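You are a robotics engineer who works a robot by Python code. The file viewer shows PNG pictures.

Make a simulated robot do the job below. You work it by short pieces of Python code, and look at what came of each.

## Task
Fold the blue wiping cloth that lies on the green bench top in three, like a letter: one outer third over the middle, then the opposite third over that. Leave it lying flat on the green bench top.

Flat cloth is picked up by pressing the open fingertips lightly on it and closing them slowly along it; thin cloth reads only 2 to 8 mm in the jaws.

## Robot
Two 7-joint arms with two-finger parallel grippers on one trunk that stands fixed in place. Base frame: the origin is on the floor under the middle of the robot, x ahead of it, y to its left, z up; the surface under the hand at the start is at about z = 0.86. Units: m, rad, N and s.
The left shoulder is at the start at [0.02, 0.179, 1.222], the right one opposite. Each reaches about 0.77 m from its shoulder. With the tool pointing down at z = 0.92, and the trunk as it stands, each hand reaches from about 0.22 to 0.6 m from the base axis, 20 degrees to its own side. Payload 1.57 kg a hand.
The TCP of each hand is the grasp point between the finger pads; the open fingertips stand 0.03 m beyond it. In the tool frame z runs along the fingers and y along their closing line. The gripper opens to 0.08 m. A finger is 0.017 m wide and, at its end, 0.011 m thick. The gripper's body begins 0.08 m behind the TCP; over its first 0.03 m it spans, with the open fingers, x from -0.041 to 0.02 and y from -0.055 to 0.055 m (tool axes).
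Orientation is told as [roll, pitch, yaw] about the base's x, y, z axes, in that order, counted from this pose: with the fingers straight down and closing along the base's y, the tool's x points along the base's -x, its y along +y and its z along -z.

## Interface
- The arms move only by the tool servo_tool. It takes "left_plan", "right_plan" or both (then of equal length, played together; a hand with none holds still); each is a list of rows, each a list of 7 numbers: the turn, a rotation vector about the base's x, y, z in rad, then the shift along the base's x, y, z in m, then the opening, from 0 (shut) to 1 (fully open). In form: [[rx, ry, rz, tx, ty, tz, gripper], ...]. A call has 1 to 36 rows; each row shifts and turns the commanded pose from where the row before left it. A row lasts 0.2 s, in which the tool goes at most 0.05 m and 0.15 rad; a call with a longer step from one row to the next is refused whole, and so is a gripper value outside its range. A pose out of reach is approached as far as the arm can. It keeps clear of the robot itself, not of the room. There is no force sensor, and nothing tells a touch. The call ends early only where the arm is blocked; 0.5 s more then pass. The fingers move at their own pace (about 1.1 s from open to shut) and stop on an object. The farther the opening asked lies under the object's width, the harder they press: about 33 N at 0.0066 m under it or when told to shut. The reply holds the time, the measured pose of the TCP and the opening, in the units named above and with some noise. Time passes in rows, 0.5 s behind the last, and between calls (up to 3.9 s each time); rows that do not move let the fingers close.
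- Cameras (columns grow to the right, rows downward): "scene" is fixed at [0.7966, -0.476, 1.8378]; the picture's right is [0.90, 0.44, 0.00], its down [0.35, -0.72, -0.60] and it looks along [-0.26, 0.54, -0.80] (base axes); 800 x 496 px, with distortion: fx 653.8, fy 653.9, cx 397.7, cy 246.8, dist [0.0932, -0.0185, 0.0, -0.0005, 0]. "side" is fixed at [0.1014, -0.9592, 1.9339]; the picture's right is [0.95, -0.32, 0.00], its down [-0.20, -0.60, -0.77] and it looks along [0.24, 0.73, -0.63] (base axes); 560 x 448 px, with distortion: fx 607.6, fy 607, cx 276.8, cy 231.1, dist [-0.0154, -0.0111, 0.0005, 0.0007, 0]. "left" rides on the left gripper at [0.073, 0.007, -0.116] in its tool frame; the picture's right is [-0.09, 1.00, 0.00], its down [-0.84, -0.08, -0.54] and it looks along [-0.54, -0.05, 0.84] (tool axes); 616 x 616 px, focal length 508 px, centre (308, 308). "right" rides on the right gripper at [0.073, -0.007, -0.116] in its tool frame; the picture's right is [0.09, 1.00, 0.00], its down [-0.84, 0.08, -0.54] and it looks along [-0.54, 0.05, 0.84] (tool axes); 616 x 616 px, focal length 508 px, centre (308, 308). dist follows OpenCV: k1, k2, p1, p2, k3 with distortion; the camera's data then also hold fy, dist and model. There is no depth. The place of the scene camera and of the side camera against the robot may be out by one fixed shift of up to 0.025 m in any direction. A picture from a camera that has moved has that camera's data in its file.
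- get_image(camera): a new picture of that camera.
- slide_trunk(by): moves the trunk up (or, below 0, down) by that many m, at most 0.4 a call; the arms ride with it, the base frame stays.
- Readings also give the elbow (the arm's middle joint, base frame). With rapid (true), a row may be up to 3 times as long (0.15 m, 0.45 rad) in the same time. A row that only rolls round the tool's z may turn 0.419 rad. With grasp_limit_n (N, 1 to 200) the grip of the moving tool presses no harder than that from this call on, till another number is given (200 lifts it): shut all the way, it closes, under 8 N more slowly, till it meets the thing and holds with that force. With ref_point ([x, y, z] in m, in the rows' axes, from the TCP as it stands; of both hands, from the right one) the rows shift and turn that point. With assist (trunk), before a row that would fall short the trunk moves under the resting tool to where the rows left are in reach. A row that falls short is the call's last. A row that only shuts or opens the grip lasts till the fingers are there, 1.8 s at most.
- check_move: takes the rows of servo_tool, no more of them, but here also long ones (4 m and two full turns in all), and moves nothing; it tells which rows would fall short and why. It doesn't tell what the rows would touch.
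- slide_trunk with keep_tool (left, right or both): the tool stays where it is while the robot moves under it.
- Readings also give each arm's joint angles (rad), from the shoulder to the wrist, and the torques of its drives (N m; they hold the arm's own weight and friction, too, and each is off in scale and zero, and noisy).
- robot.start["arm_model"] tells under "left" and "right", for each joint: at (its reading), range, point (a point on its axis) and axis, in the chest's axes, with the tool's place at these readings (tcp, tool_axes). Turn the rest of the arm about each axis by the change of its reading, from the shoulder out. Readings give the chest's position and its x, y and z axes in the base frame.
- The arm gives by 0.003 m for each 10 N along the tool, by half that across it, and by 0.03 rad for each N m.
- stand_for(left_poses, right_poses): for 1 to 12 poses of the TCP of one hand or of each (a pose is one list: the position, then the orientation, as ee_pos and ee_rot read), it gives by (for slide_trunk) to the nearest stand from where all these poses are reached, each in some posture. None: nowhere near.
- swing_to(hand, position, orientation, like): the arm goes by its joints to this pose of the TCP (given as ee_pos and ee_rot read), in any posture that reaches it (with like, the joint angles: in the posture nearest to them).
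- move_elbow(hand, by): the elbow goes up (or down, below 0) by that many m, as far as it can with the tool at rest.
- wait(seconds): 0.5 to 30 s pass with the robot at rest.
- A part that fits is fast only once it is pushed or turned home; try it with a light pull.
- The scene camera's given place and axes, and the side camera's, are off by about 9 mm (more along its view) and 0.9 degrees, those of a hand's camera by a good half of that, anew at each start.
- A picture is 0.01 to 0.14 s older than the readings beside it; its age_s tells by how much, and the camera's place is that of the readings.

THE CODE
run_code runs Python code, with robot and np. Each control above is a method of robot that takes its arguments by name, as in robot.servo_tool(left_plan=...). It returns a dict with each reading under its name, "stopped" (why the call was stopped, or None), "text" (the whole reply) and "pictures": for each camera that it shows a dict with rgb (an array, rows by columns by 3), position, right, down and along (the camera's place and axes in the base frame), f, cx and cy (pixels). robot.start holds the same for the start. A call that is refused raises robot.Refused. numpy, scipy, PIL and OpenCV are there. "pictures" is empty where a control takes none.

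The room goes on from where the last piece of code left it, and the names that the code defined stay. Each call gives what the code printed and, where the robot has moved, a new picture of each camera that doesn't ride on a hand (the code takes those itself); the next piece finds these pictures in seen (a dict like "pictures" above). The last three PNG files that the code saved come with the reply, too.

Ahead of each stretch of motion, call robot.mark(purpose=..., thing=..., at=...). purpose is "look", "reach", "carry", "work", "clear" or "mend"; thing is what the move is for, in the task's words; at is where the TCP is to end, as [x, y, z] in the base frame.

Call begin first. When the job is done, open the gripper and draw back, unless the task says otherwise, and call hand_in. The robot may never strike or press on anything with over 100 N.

Request:
begin()

```text
The code runs in /workdir/runs/start0.
time_s: 0.0
left_ee_pos: [0.4219, 0.3144, 1.0477]
left_ee_rot: [0.001, 0.0, 0.0]
left_opening: 0.08
left_joint angles: [1.148, 0.998, -0.845, 1.621, 1.353, -1.937, 0.501]
left_joint torques: [11.32, 3.24, 5.6, 0.86, 0.05, -0.01, -0.17]
left_elbow: [0.1871, 0.4111, 1.1643]
right_ee_pos: [0.3987, -0.0409, 1.1505]
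right_ee_rot: [0.002, -0.001, -0.003]
right_opening: 0.08
right_joint angles: [1.881, 0.445, -1.517, 1.628, -1.278, 1.737, -1.925]
right_joint torques: [8.33, 0.2, 8.1, -1.49, 0.17, 0.19, -0.17]
right_elbow: [0.2795, -0.2794, 1.3074]
trunk travel left (down, up): [-0.275, 0.295]
chest position: [0.0001, 0.0015, 1.2206]
chest axes: [[1.0, 0.0002, 0.0], [-0.0002, 1.0, 0.0], [0.0, 0.0, 1.0]]
at 0 s; pictures: scene, side
```

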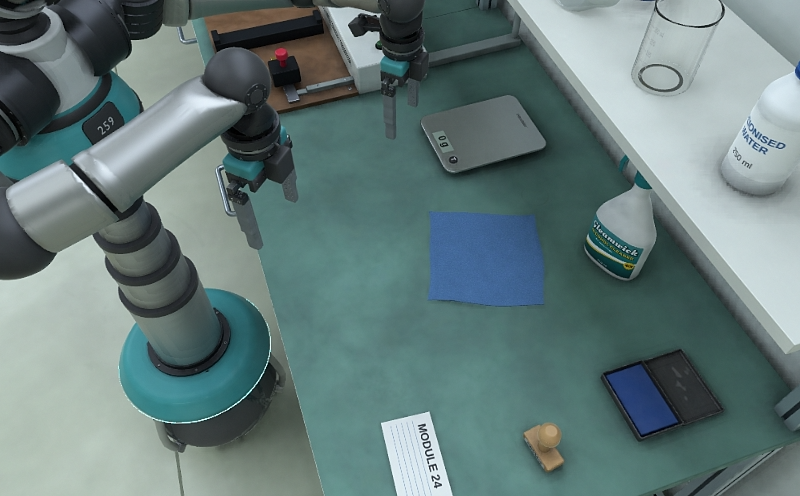

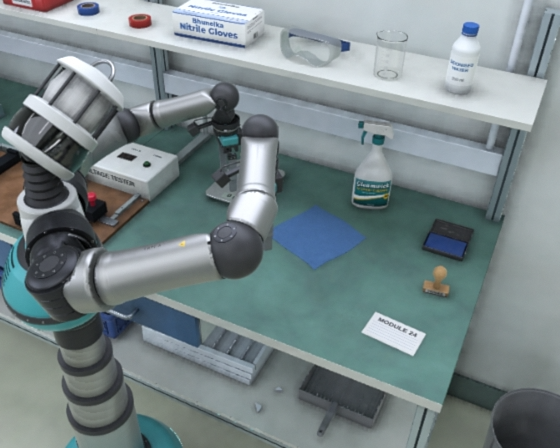

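```python
import numpy as np, cv2
from PIL import Image
print(robot.start.keys())
for k,v in robot.start.items():
    if k not in('pictures','text','arm_model'): print(k,v)
P={}
for c in ['scene','side','left','right']:
    r=robot.get_image(camera=c)
    p=r['pictures'][c]; P[c]=p
    print(c,{k:v for k,v in p.items() if k!='rgb'})
Image.fromarray(P['left']['rgb']).save('l.png')
Image.fromarray(P['right']['rgb']).save('r.png')
Image.fromarray(P['scene']['rgb'][180:340,400:580]).resize((1080,960),Image.BICUBIC).save('s.png')
print(robot.start['arm_model'])
```

```text
dict_keys(['stopped', 'text', 'time_s', 'left_ee_pos', 'left_ee_rot', 'left_opening', 'left_joint angles', 'left_joint torques', 'left_elbow', 'right_ee_pos', 'right_ee_rot', 'right_opening', 'right_joint angles', 'right_joint torques', 'right_elbow', 'trunk travel left (down, up)', 'chest position', 'chest axes', 'pictures', 'arm_model'])
stopped None
time_s 0.0
left_ee_pos [0.4219, 0.3144, 1.0477]
left_ee_rot [0.001, 0.0, 0.0]
left_opening 0.08
left_joint angles [1.148, 0.998, -0.845, 1.621, 1.353, -1.937, 0.501]
left_joint torques [11.32, 3.24, 5.6, 0.86, 0.05, -0.01, -0.17]
left_elbow [0.1871, 0.4111, 1.1643]
right_ee_pos [0.3987, -0.0409, 1.1505]
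right_ee_rot [0.002, -0.001, -0.003]
right_opening 0.08
right_joint angles [1.881, 0.445, -1.517, 1.628, -1.278, 1.737, -1.925]
right_joint torques [8.33, 0.2, 8.1, -1.49, 0.17, 0.19, -0.17]
right_elbow [0.2795, -0.2794, 1.3074]
trunk travel left (down, up) [-0.275, 0.295]
chest position [0.0001, 0.0015, 1.2206]
chest axes [[1.0, 0.0002, 0.0], [-0.0002, 1.0, 0.0], [0.0, 0.0, 1.0]]
scene {'position': array([ 0.7966, -0.476 ,  1.8378]), 'right': array([0.8979, 0.4402, 0.    ]), 'down': array([ 0.352 , -0.7182, -0.6002]), 'along': array([-0.2642,  0.539 , -0.7998]), 'f': 653.8, 'cx': 397.7, 'cy': 246.8, 'fy': 653.9, 'dist': array([ 0.0932, -0.0185,  0.    , -0.0005,  0.    ]), 'model': 'radial', 'age_s': 0.054}
side {'position': array([ 0.1014, -0.9592,  1.9339]), 'right': array([ 0.9488, -0.3159,  0.    ]), 'down': array([-0.1998, -0.6   , -0.7746]), 'along': array([ 0.2447,  0.735 , -0.6324]), 'f': 607.6, 'cx': 276.8, 'cy': 231.1, 'fy': 607.0, 'dist': array([-0.0154, -0.0111,  0.0005,  0.0007,  0.    ]), 'model': 'radial', 'age_s': 0.05}
left {'position': array([0.35  , 0.3228, 1.162 ]), 'right': array([ 0.0898,  0.996 , -0.0011]), 'down': array([ 0.8369, -0.0748,  0.5423]), 'along': array([ 0.54  , -0.0496, -0.8402]), 'f': 508.4, 'cx': 308.0, 'cy': 308.0, 'age_s': 0.025}
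right {'position': array([ 0.3268, -0.0488,  1.2658]), 'right': array([-9.02e-02,  9.96e-01,  6.00e-04]), 'down': array([0.8366, 0.0755, 0.5426]), 'along': array([ 0.5403,  0.0495, -0.84  ]), 'f': 508.4, 'cx': 308.0, 'cy': 308.0, 'age_s': 0.031}
{'left': {'at': [1.14895, 0.9992, -0.84526, 1.62228, 1.35176, -1.93749, 0.50056], 'range': [[-1.15192, 2.96706], [-0.40143, 2.56563], [-2.56563, 2.56563], [0.03491, 2.51327], [-2.86234, 2.86234], [-2.00713, 2.00713], [-3.00197, 3.00197]], 'point': [[0.02, 0.1132, 0.0], [0.02, 0.1792, 0.0], [0.0631, 0.2527, -0.0194], [0.1877, 0.4127, -0.0547], [0.2733, 0.3974, -0.0296], [0.4231, 0.3156, 0.036], [0.4231, 0.3155, -0.019]], 'axis': [[0.0, -1.0, 0.0], [0.4095, 0.0, 0.9123], [-0.4936, -0.841, 0.2215], [0.2027, -0.3589, -0.9111], [-0.8193, 0.4475, -0.3586], [-0.4796, -0.8775, 0.0005], [0.0002, 0.0005, 1.0]], 'slides': [False, False, False, False, False, False, False], 'tcp': [0.423, 0.3155, -0.174], 'tool_axes': [[-1.0, -0.0003, 0.0002], [-0.0003, 1.0, -0.0005], [-0.0002, -0.0005, -1.0]]}, 'right': {'at': [1.88164, 0.44506, -1.51739, 1.62787, -1.27671, 1.7366, -1.92492], 'range': [[-1.15192, 2.96706], [-0.40143, 2.56563], [-2.56563, 2.56563], [0.03491, 2.51327], [-2.86234, 2.86234], [-2.00713, 2.00713], [-3.00197, 3.00197]], 'point': [[0.02, -0.1132, 0.0], [0.02, -0.1792, 0.0], [0.0951, -0.2168, 0.0241], [0.2813, -0.2791, 0.0856], [0.3358, -0.2103, 0.108], [0.3986, -0.0413, 0.1384], [0.3986, -0.0413, 0.0834]], 'axis': [[0.0, -1.0, 0.0], [0.3059, 0.0, -0.9521], [0.8593, -0.4306, 0.2761], [-0.3274, -0.0482, 0.9437], [0.3433, 0.9244, 0.1663], [-0.9374, 0.3482, -0.0003], [0.0008, 0.0011, -1.0]], 'slides': [False, False, False, False, False, False, False], 'tcp': [0.3987, -0.0411, -0.0716], 'tool_axes': [[-1.0, 0.0015, -0.0008], [0.0015, 1.0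, 0.0011], [0.0008, 0.0011, -1.0]]}}
at 0 s; pictures: l.png, r.png, s.png
```

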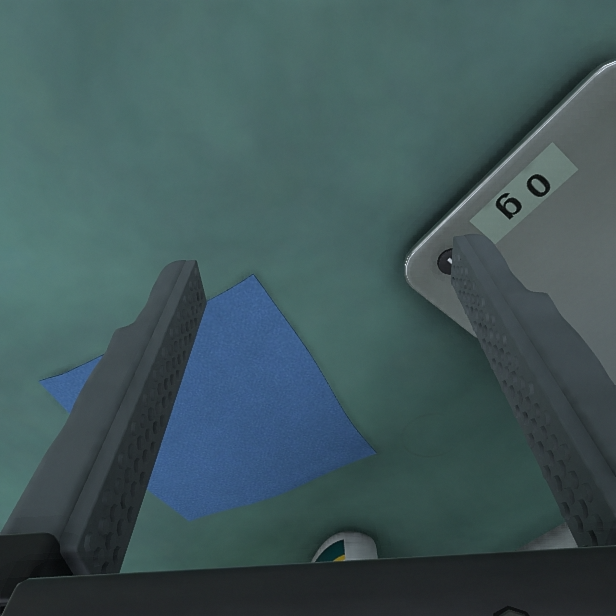

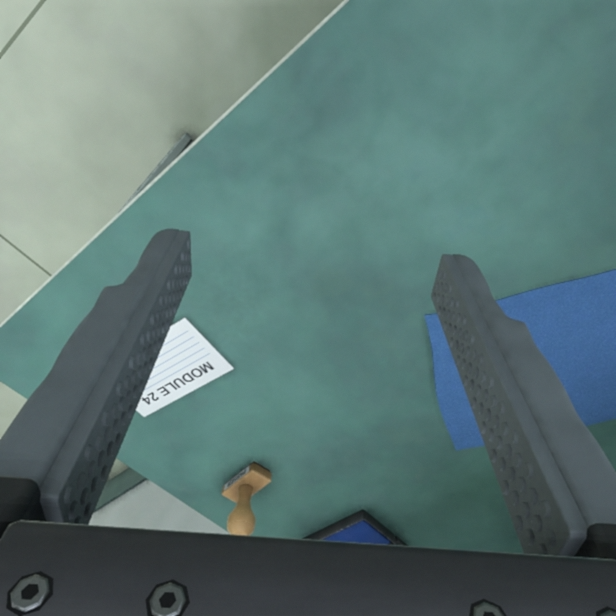

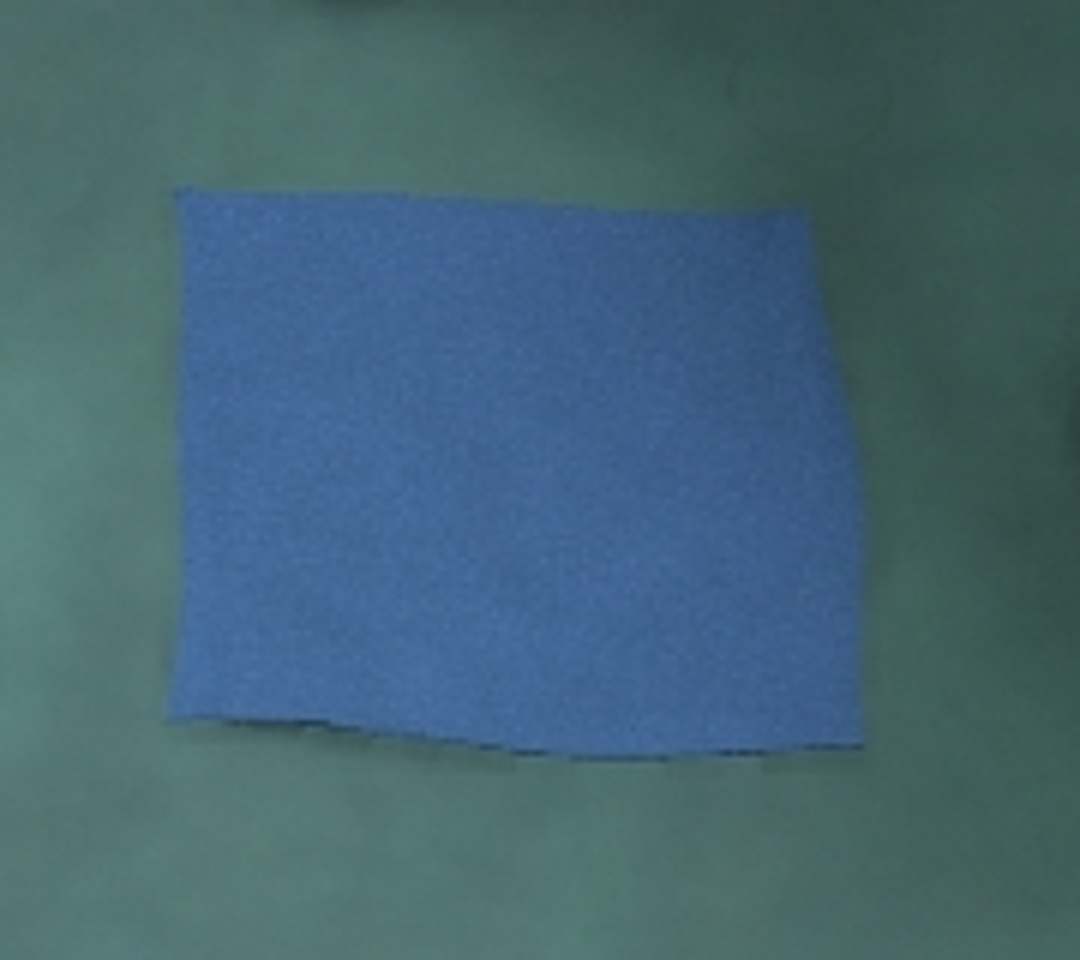

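```python
def ray(p,uv):
    u,v=uv
    K=np.array([[p['f'],0,p['cx']],[0,p.get('fy',p['f']),p['cy']],[0,0,1]])
    d=np.array(p.get('dist',np.zeros(5)),float)
    x,y=cv2.undistortPoints(np.array([[[u,v]]],float),K,d)[0,0]
    r=x*np.array(p['right'])+y*np.array(p['down'])+np.array(p['along'])
    return np.array(p['position']),r/np.linalg.norm(r)
def onz(p,uv,z):
    o,r=ray(p,uv); return o+r*(z-o[2])/r[2]
def tri(obs):
    A=np.zeros((3,3));b=np.zeros(3);R=[ray(p,uv) for p,uv in obs]
    for o,r in R:
        M=np.eye(3)-np.outer(r,r);A+=M;b+=M@o
    X=np.linalg.solve(A,b)
    return X,[np.linalg.norm(np.cross(X-o,r)) for o,r in R]
def proj(p,X):
    X=np.atleast_2d(X)-p['position']
    c=np.stack([X@p['right'],X@p['down'],X@p['along']],1)
    K=np.array([[p['f'],0,p['cx']],[0,p.get('fy',p['f']),p['cy']],[0,0,1]])
    d=np.array(p.get('dist',np.zeros(5)),float)
    return cv2.projectPoints(c,np.zeros(3),np.zeros(3),K,d)[0][:,0]
np.set_printoptions(precision=4,suppress=True)
obs={'A':{'scene':(429.3,211),'left':(253,274)},
'B':{'scene':(534.2,214.5),'left':(376,453),'side':(316,206)},
'C':{'scene':(543.5,304),'left':(190,520),'right':(455,449),'side':(365,237)},
'D':{'scene':(427.8,299.6),'left':(39,380),'right':(426,315),'side':(315,268)}}
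for k,o in obs.items():
    print(k,tri([(P[c],uv) for c,uv in o.items()]))
    if 'right' in o: print('  lr',tri([(P[c],o[c]) for c in('left','right')]))
    for c,uv in o.items(): print('   ',c,onz(P[c],uv,0.86))
Image.fromarray(P['side']['rgb'][180:290,250:390]).resize((1120,880),Image.BICUBIC).save('s.png')
```

```text
A (array([0.4991, 0.2728, 0.8826]), [np.float64(0.0024206077192212333), np.float64(0.002420607719221223)])
    scene [0.4905 0.2884 0.86  ]
    left [0.5135 0.2703 0.86  ]
B (array([0.6705, 0.3514, 0.8758]), [np.float64(0.008556348058766433), np.float64(0.0069859467394765284), np.float64(0.013623213750981264)])
    scene [0.6763 0.3693 0.86  ]
    left [0.6983 0.3502 0.86  ]
    side [0.6634 0.3635 0.86  ]
C (array([0.7509, 0.1716, 0.8717]), [np.float64(0.007418372655379002), np.float64(0.007985413788778997), np.float64(0.015336082531427382), np.float64(0.01771061169805132)])
  lr (array([0.7777, 0.1674, 0.8547]), [np.float64(0.004081743057899031), np.float64(0.004081743057898825)])
    scene [0.7572 0.1829 0.86  ]
    left [0.7771 0.1693 0.86  ]
    right [0.7661 0.1622 0.86  ]
    side [0.7399 0.1875 0.86  ]
D (array([0.5729, 0.0956, 0.8724]), [np.float64(0.0023353986289230575), np.float64(0.009661722946946612), np.float64(0.012181858323794427), np.float64(0.015998954247812468)])
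  lr (array([0.5898, 0.0899, 0.8584]), [np.float64(0.002679317401369651), np.float64(0.0026793174013699707)])
    scene [0.5724 0.1019 0.86  ]
    left [0.5919 0.0903 0.86  ]
    right [0.5856 0.0885 0.86  ]
    side [0.5632 0.1134 0.86  ]
at 0 s; pictures: s.png
```

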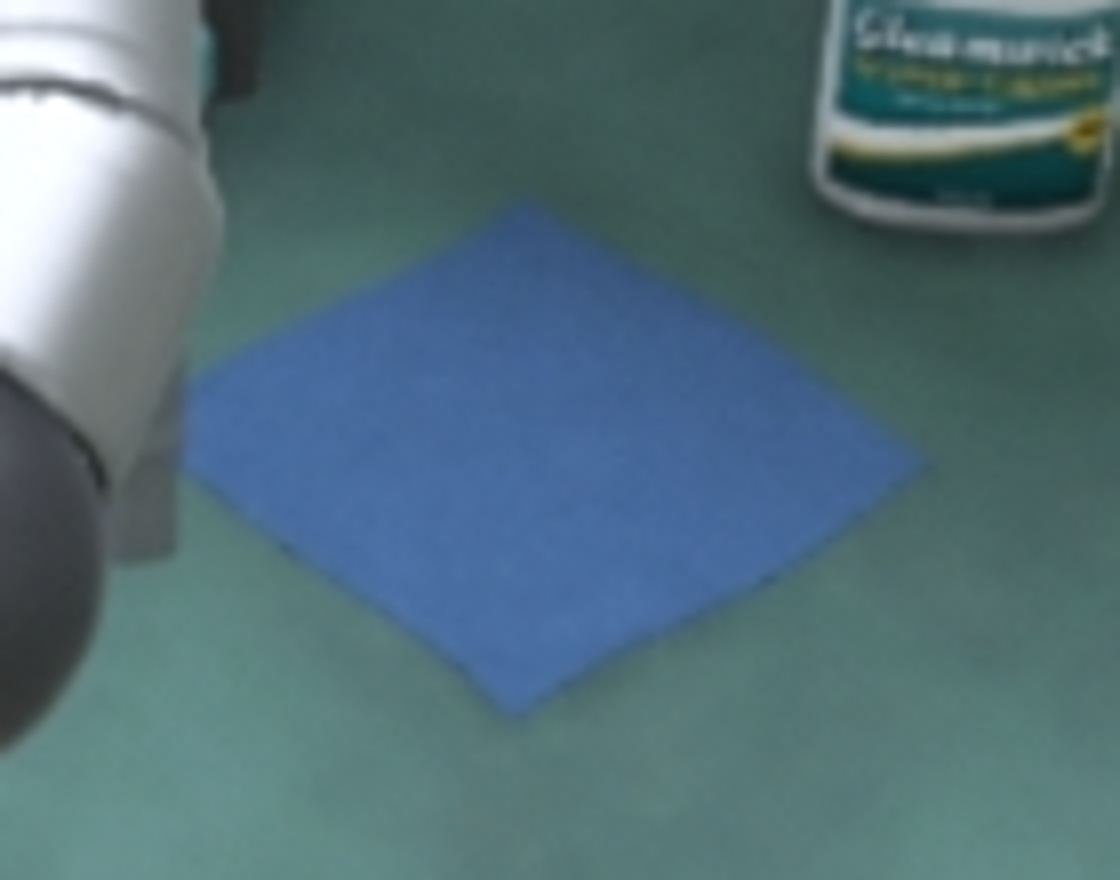

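```python
for uv in [(345,0),(170,163),(0,325)]: print('edge right cam',onz(P['right'],uv,0.858))
for uv in [(205,60),(262,265),(325,494)]: print('edge scene',onz(P['scene'],uv,0.858))
for n,uv in dict(scale1=(451,174),scale2=(547,148),scale3=(420,121),bottle=(610,262),card1=(381,422),card2=(430,412),stamp=(545,455),ink=(602,375),tester=(360,93)).items(): print(n,onz(P['scene'],uv,0.858))
def topview(p,z=0.858,x0=0.2,x1=0.9,y0=-0.2,y1=0.5,res=0.001):
    xs=np.arange(x1,x0,-res);ys=np.arange(y1,y0,-res)
    X,Y=np.meshgrid(xs,ys,indexing='ij')
    uv=proj(p,np.stack([X.ravel(),Y.ravel(),np.full(X.size,z)],1)).reshape(X.shape+(2,)).astype(np.float32)
    return cv2.remap(p['rgb'],uv[...,0],uv[...,1],cv2.INTER_CUBIC)
Image.fromarray(np.hstack([topview(P['scene']),topview(P['left'])])).save('t.png')
Image.fromarray(P['left']['rgb'][260:540,130:400]).resize((1080,1120),Image.BICUBIC).save('l.png')
```

```text
edge right cam [ 0.3362 -0.0222  0.858 ]
edge right cam [ 0.4605 -0.1482  0.858 ]
edge right cam [ 0.6358 -0.3223  0.858 ]
edge scene [-0.1724  0.4766  0.858 ]
edge scene [0.2686 0.0378 0.858 ]
edge scene [ 0.5751 -0.2626  0.858 ]
scale1 [0.4889 0.399  0.858 ]
scale2 [0.6402 0.5549 0.858 ]
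scale3 [0.3657 0.5137 0.858 ]
bottle [0.8362 0.3238 0.858 ]
card1 [ 0.5993 -0.1322  0.858 ]
card2 [ 0.6609 -0.084   0.858 ]
stamp [ 0.8423 -0.0684  0.858 ]
ink [0.8836 0.0971 0.858 ]
tester [0.2052 0.5371 0.858 ]
at 0 s; pictures: t.png, l.png
```

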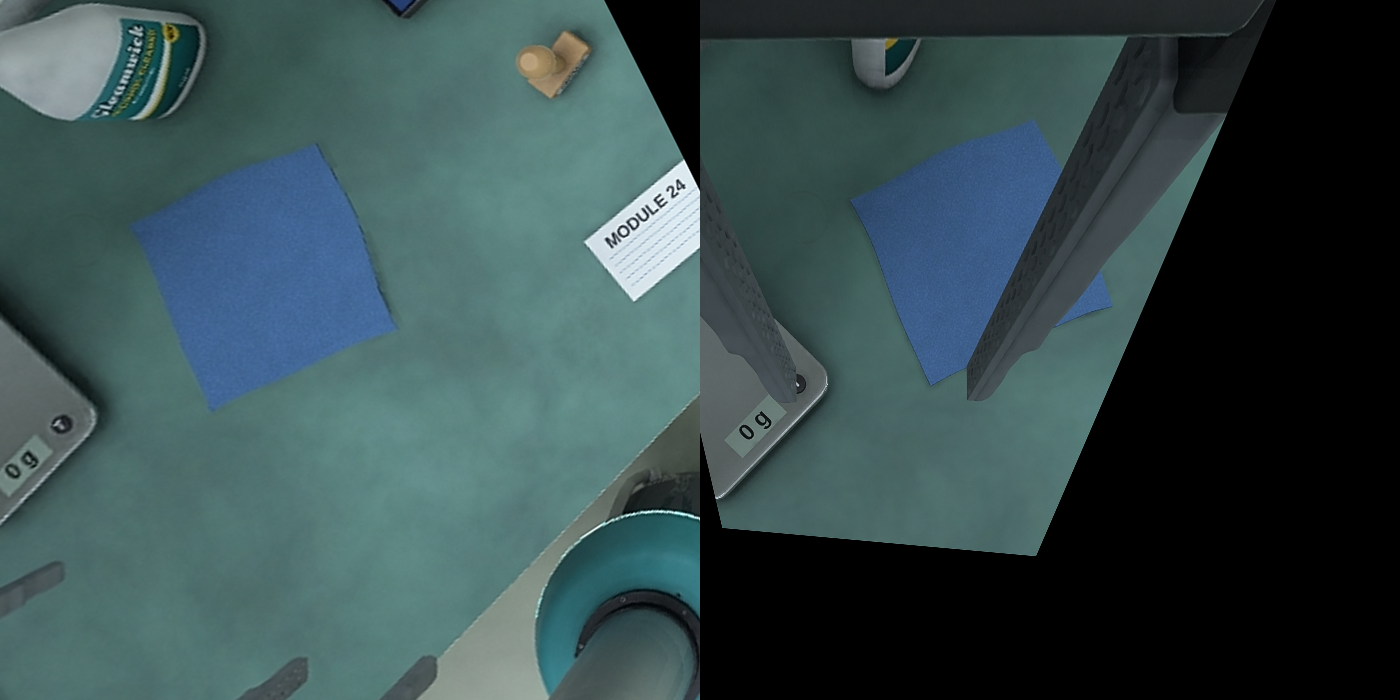

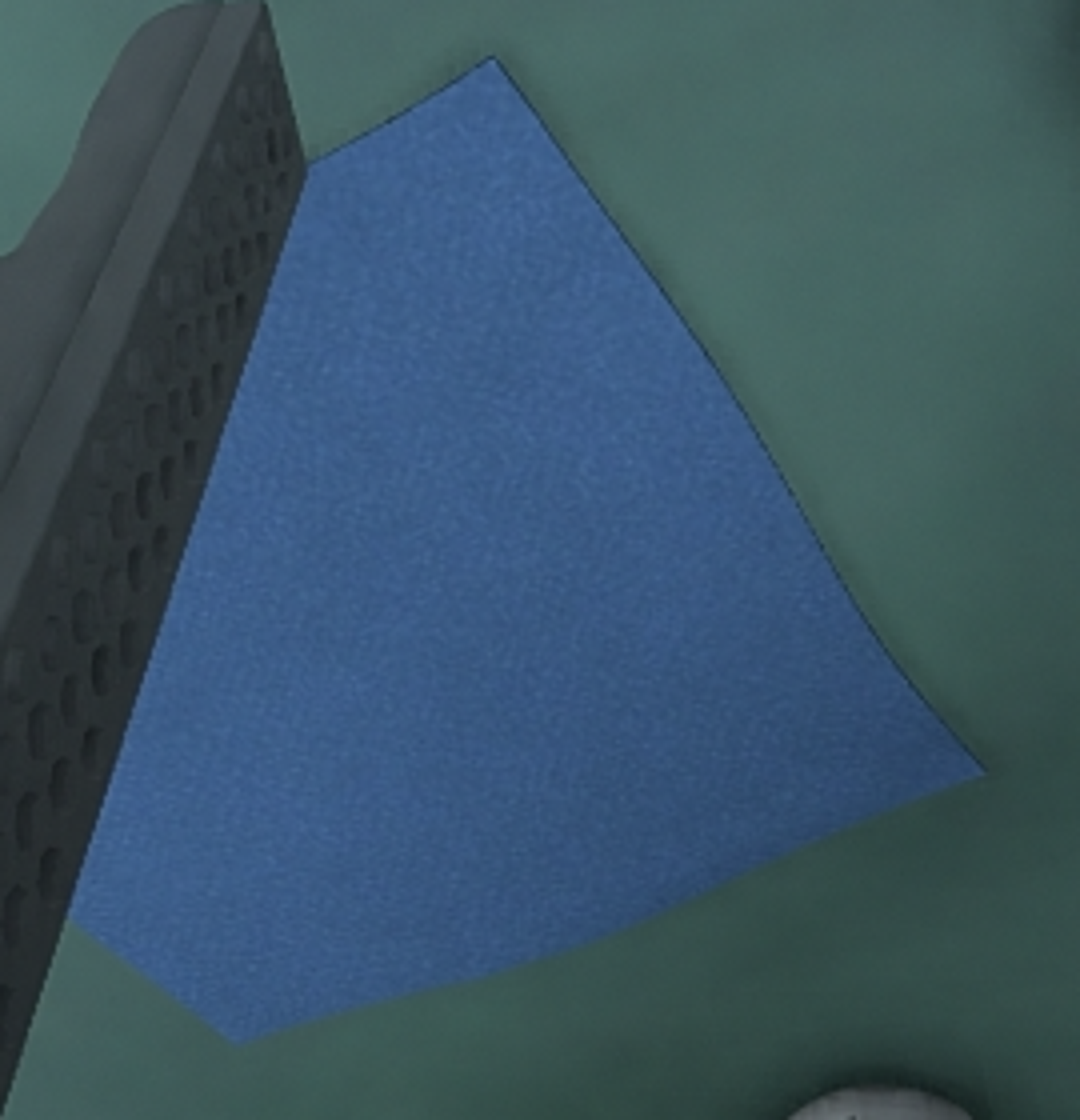

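```python
from scipy.spatial.transform import Rotation as Rot, Slerp
R0=np.diag([-1.,1,-1])
def Rm(rpy): return Rot.from_euler('xyz',rpy).as_matrix()@R0
def rpy(R): return Rot.from_matrix(R@R0).as_euler('xyz')
S=robot.start
ims=[]
for h in('left','right'):
    p=P[h];R=Rm(S[h+'_ee_rot']);t=np.array(S[h+'_ee_pos'])
    print(h,'cam in tool',R.T@(p['position']-t))
    row=[]
    for sy in(-1,1):
        pts=np.array([[x,sy*y,z] for x in(-.0085,.0085) for y in(.04,.051) for z in(.03,)])
        uv=proj(p,t+pts@R.T); print(uv)
        c=uv.mean(0).astype(int)
        im=cv2.resize(p['rgb'][c[1]-50:c[1]+70,c[0]-60:c[0]+60],None,fx=5,fy=5,interpolation=cv2.INTER_CUBIC)
        im=np.clip(im*1.7,0,255).astype(np.uint8)
        for q in uv: cv2.circle(im,tuple(((q-[c[0]-60,c[1]-50]+.5)*5).astype(int).tolist()),4,(255,0,0),-1)
        row.append(im)
    ims.append(np.hstack(row))
Image.fromarray(np.vstack(ims)).save('f.png')
a=cv2.resize(P['scene']['rgb'][60:260,190:320],None,fx=5,fy=5,interpolation=cv2.INTER_CUBIC)
b=cv2.resize(P['scene']['rgb'][0:200,330:460],None,fx=5,fy=5,interpolation=cv2.INTER_CUBIC)
Image.fromarray(np.hstack([a,b])).save('s.png')
```

```text
left cam in tool [ 0.0719  0.0085 -0.1143]
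[[183.8654 285.5732]
 [151.051  288.1246]
 [171.7339 238.4637]
 [137.061  241.3279]]
[[429.2334 266.4955]
 [463.9245 263.7982]
 [431.4222 217.0125]
 [468.1984 213.9746]]
right cam in tool [ 0.0718 -0.0079 -0.1154]
[[186.2062 264.2307]
 [151.7162 261.3775]
 [184.195  214.8953]
 [147.6472 211.6986]]
[[430.3204 284.4246]
 [462.9894 287.127 ]
 [442.4616 237.4853]
 [476.9701 240.5037]]
at 0 s; pictures: f.png, s.png
```

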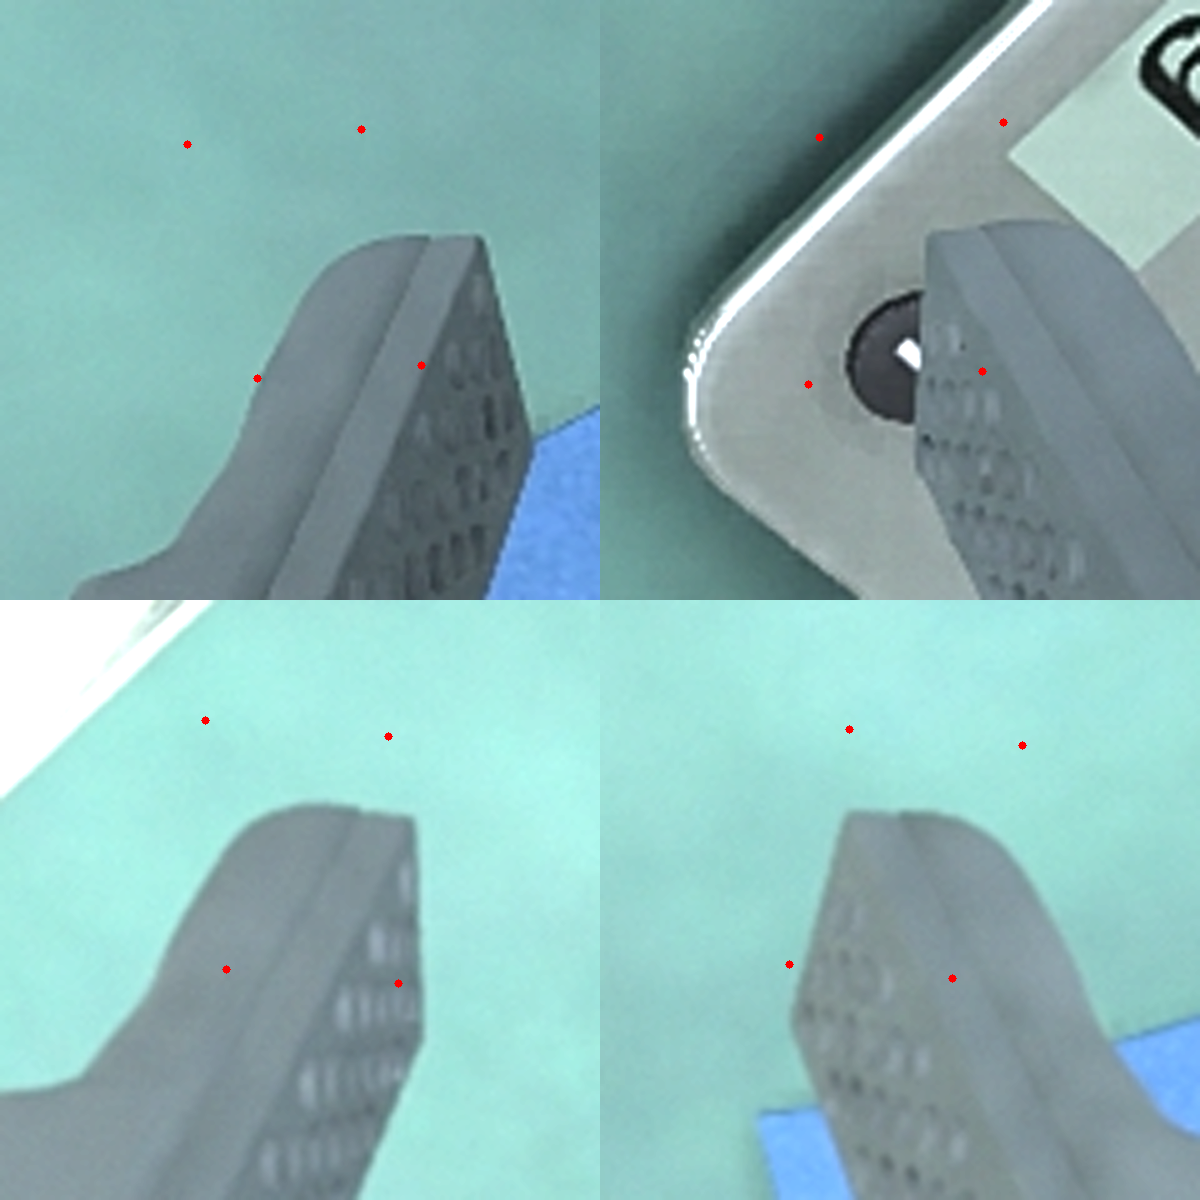

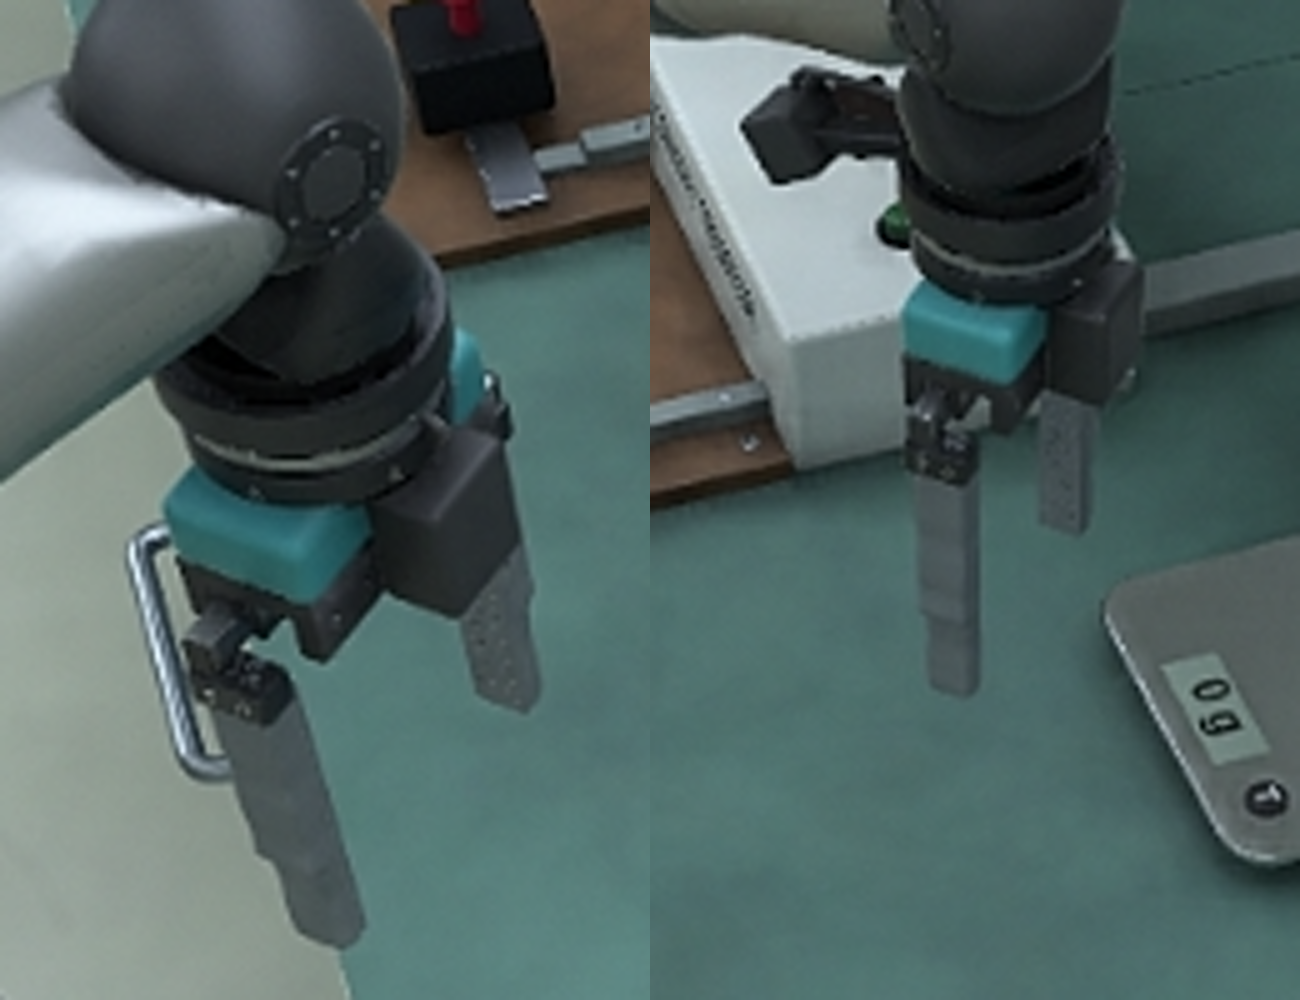

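```python
import json
H=('left','right')
cmd={h:dict(p=np.array(S[h+'_ee_pos']),R=Rm([0,0,0]),g=1.0) for h in H}
def ori(yaw,lean,roll=0): return Rm(np.radians([roll,-lean,yaw]))
def tcp_from(K,R,off=(0,0,0.03)): return np.array(K)-R@np.array(off)
def seg(a,b,n,ease=True):
    sl=Slerp([0,1],Rot.from_matrix([a['R'],b['R']]));out=[]
    for i in range(1,n+1):
        t=i/n
        if ease: t=0.5*t+0.5*(3*t*t-2*t**3)
        out.append(dict(p=a['p']*(1-t)+b['p']*t,R=sl(t).as_matrix(),g=a['g']*(1-t)+b['g']*t))
    return out
def rows(a,path):
    out=[]
    for b in path:
        out.append([*Rot.from_matrix(b['R']@a['R'].T).as_rotvec(),*(b['p']-a['p']),float(np.clip(b['g'],0,1))]);a=b
    return [[float(x) for x in r] for r in out]
LOG=[]
def show(r):
    for h in H:
        print(h,'pos',np.array(r[h+'_ee_pos']),'err mm',np.round((np.array(r[h+'_ee_pos'])-cmd[h]['p'])*1000,1),'rot err',Rot.from_matrix(Rm(r[h+'_ee_rot'])@cmd[h]['R'].T).as_rotvec(),'open',r[h+'_opening'])
        print('   q',r[h+'_joint angles'],'tau',r[h+'_joint torques'],'elbow',r[h+'_elbow'])
    print('t',r['time_s'],'stopped',r['stopped'],'chest',r.get('chest position'))
def go(paths,**kw):
    r=robot.servo_tool(**{h+'_plan':rows(cmd[h],paths[h]) for h in paths},**kw)
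    for h in paths: cmd[h]=dict(paths[h][-1])
    LOG.append(r);show(r)
    if r['stopped']: print(r['text'])
    return r
def chk(paths):
    r=robot.check_move(**{h+'_plan':rows(cmd[h],paths[h]) for h in paths});print(r['text']);return r
VIEWS=[]
def snap(cams=('left','right')):
    out={}
    for c in cams:
        r=robot.get_image(camera=c);p=dict(r['pictures'][c]);p['cam']=c
        if c in H:
            rr=r if c+'_ee_pos' in r else (LOG[-1] if LOG else S)
            p['t']=np.array(rr[c+'_ee_pos']);p['R']=Rm(rr[c+'_ee_rot']);p['open']=rr[c+'_opening']
        out[c]=p
    VIEWS.append(out);return out
V0=snap(('left','right','scene','side'))
print(robot.get_image(camera='left').keys())
A=np.array([.510,.272,.86]);D=np.array([.589,.090,.86])
th=np.radians(23.3);u=np.array([np.cos(th),np.sin(th),0]);v=np.array([-np.sin(th),np.cos(th),0]);ez=np.array([0,0,1.])
def pose(K,yaw,lean,g,roll=0,off=(0,0,.03)):
    R=ori(yaw,lean,roll);return dict(p=tcp_from(K,R,off),R=R,g=g)
w1={'left':pose(A-0.025*v-0.03*u+0.085*ez,18,20,.7),'right':pose(D+0.025*v-0.03*u+0.085*ez,28,25,.7)}
w2={'left':pose(A-0.025*v+0.008*u,15,38,.5),'right':pose(D+0.025*v+0.008*u,30,38,.5)}
w3={'left':pose(A-0.042*v+0.008*u,15,38,0),'right':pose(D+0.042*v+0.008*u,30,38,0)}
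chk({h:seg(cmd[h],w1[h],9)+seg(w1[h],w2[h],5)+seg(w2[h],w3[h],3) for h in H})
```

```text
dict_keys(['stopped', 'text', 'taken', 'pictures'])
every row is in reach
at 0 s; pictures: scene, side
```

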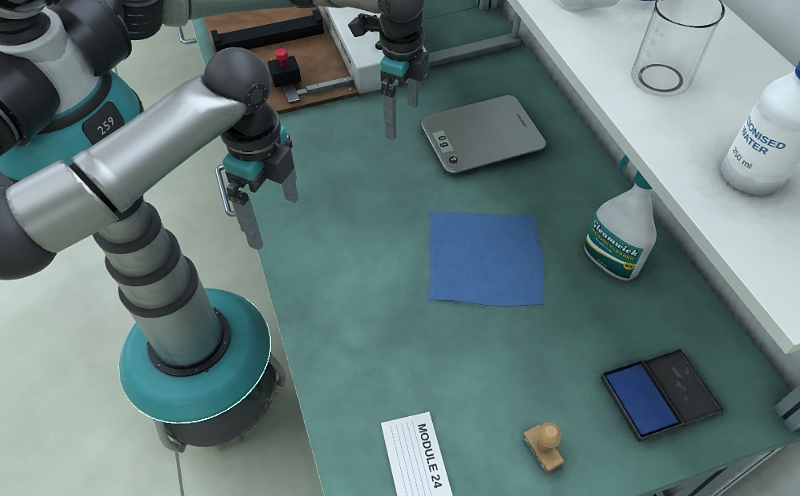

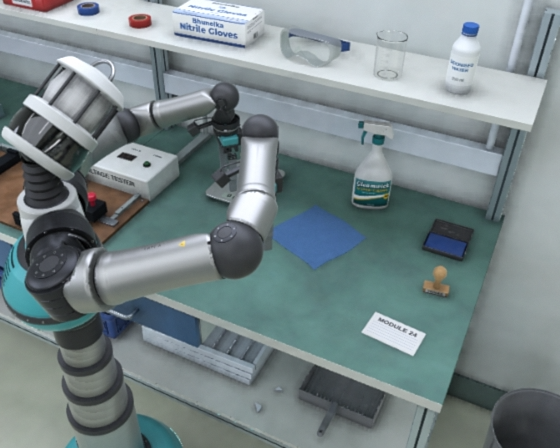

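```python
def frame(yawd):
    t=np.radians(yawd);return np.array([np.cos(t),np.sin(t),0]),np.array([-np.sin(t),np.cos(t),0])
def both(C,yawd,half,lean,g,splay=0,leanL=None,rollout=0):
    uu,vv=frame(yawd)
    return {'left':pose(C+half*vv,yawd-splay,lean if leanL is None else leanL,g,roll=-rollout),'right':pose(C-half*vv,yawd+splay,lean,g,roll=rollout)}
def chain(start,wps):
    out={h:[] for h in H};a=start
    for w,n in wps:
        for h in H: out[h]+=seg(a[h],w[h],n)
        a=w
    return out
for M,yw in(((.33,.15,.86),10),((.36,.14,.86),12),((.31,.16,.86),5)):
    M=np.array(M);uu,vv=frame(yw)
    wps=[(w1,2),(w3,2),(both(M-0.01*uu+0.06*ez,yw,.065,5,0),4),(both(M+0.05*uu+0.02*ez,yw,.065,-30,0),4),(both(M+0.13*uu+0.06*ez,yw,.075,-5,.5),3),(both(M+0.127*uu,yw,.07,-5,.5),2),(both(M+0.07*uu+.06*ez,yw,.065,20,0),3),(both(M+0.01*uu+.02*ez,yw,.065,45,0),4)]
    print(M,yw);chk(chain(cmd,wps))
```

```text
[0.33 0.15 0.86] 10
left hand would fall short: row 24 (row 24: joint 4 at its end (1 is at the shoulder); short by 0.018 m and 0.087 rad; the last pose is in reach with the trunk moved by 0.05 m; with assist the robot looks for a place from which the rows are in reach)
right hand would fall short: row 12, 13, 14 (row 12: joint 2 at its end (1 is at the shoulder); short by 0.01 m and 0.07 rad; another posture of the arm reaches the last pose; with assist the robot looks for a place from which the rows are in reach)
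[0.36 0.14 0.86] 12
right hand would fall short: row 11, 12, 13, 14, 15, 16, 17 (row 11: the arm is stretched; short by 0.004 m and 0.017 rad; another posture of the arm reaches the last pose; with assist the robot looks for a place from which the rows are in reach)
[0.31 0.16 0.86] 5
left hand would fall short: row 23, 24 (row 23: joint 4 at its end (1 is at the shoulder); short by 0.017 m and 0.087 rad; the last pose is in reach with the trunk moved by 0.05 m; with assist the robot looks for a place from which the rows are in reach)
at 0 s; pictures: scene, side
```

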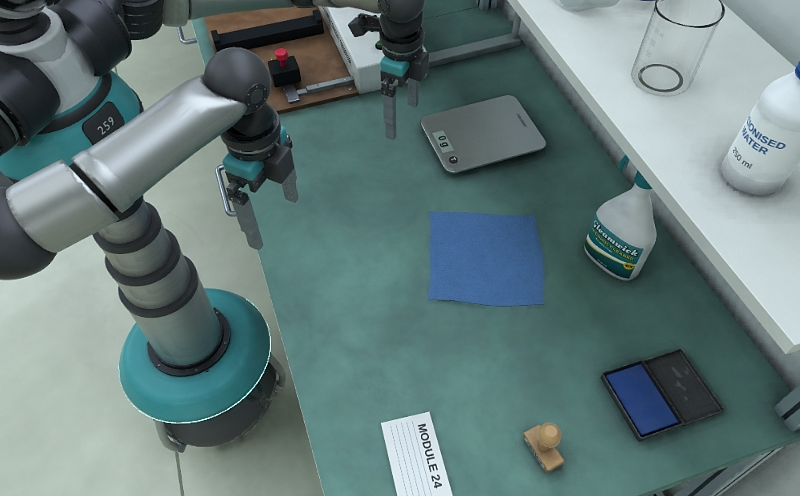

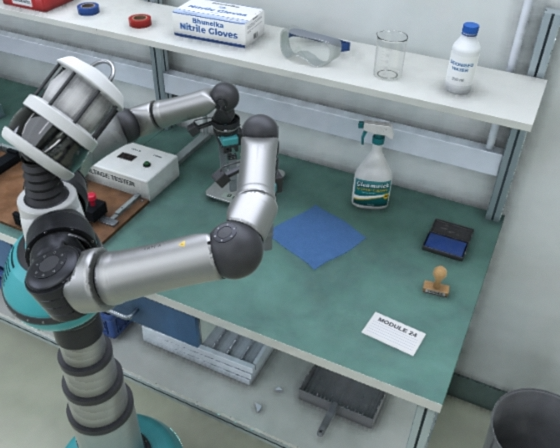

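```python
robot.mark(purpose='reach',thing='near corners of the blue wiping cloth',at=[float(x) for x in w2['left']['p']])
r=go({h:seg(cmd[h],w1[h],9) for h in H})
V1=snap()
Image.fromarray(V1['left']['rgb']).resize((1232,1232),Image.BICUBIC).save('l.png')
Image.fromarray(V1['right']['rgb']).resize((1232,1232),Image.BICUBIC).save('r.png')
```

```text
left pos [0.4837 0.2362 0.9735] err mm [1.1 2.2 0.3] rot err [-0.0033 -0.002  -0.0035] open 0.056
   q [1.049, 0.857, -1.031, 1.765, 0.953, -1.587, 1.07] tau [11.69, 2.9, 5.94, 1.61, -0.16, 0.13, -0.18] elbow [0.2082, 0.3863, 1.128]
right pos [0.5397 0.0941 0.9692] err mm [-0.7 -1.  -3. ] rot err [-0.0014  0.0007  0.0029] open 0.056
   q [1.508, 0.059, -1.698, 1.136, -1.841, 1.075, -2.464] tau [9.92, -0.46, 7.48, -0.13, -0.1, -0.11, -0.17] elbow [0.3138, -0.168, 1.2001]
t 2.5 stopped None chest [0.0001, 0.0015, 1.2208]
at 2 s; pictures: scene, side, l.png, r.png
```

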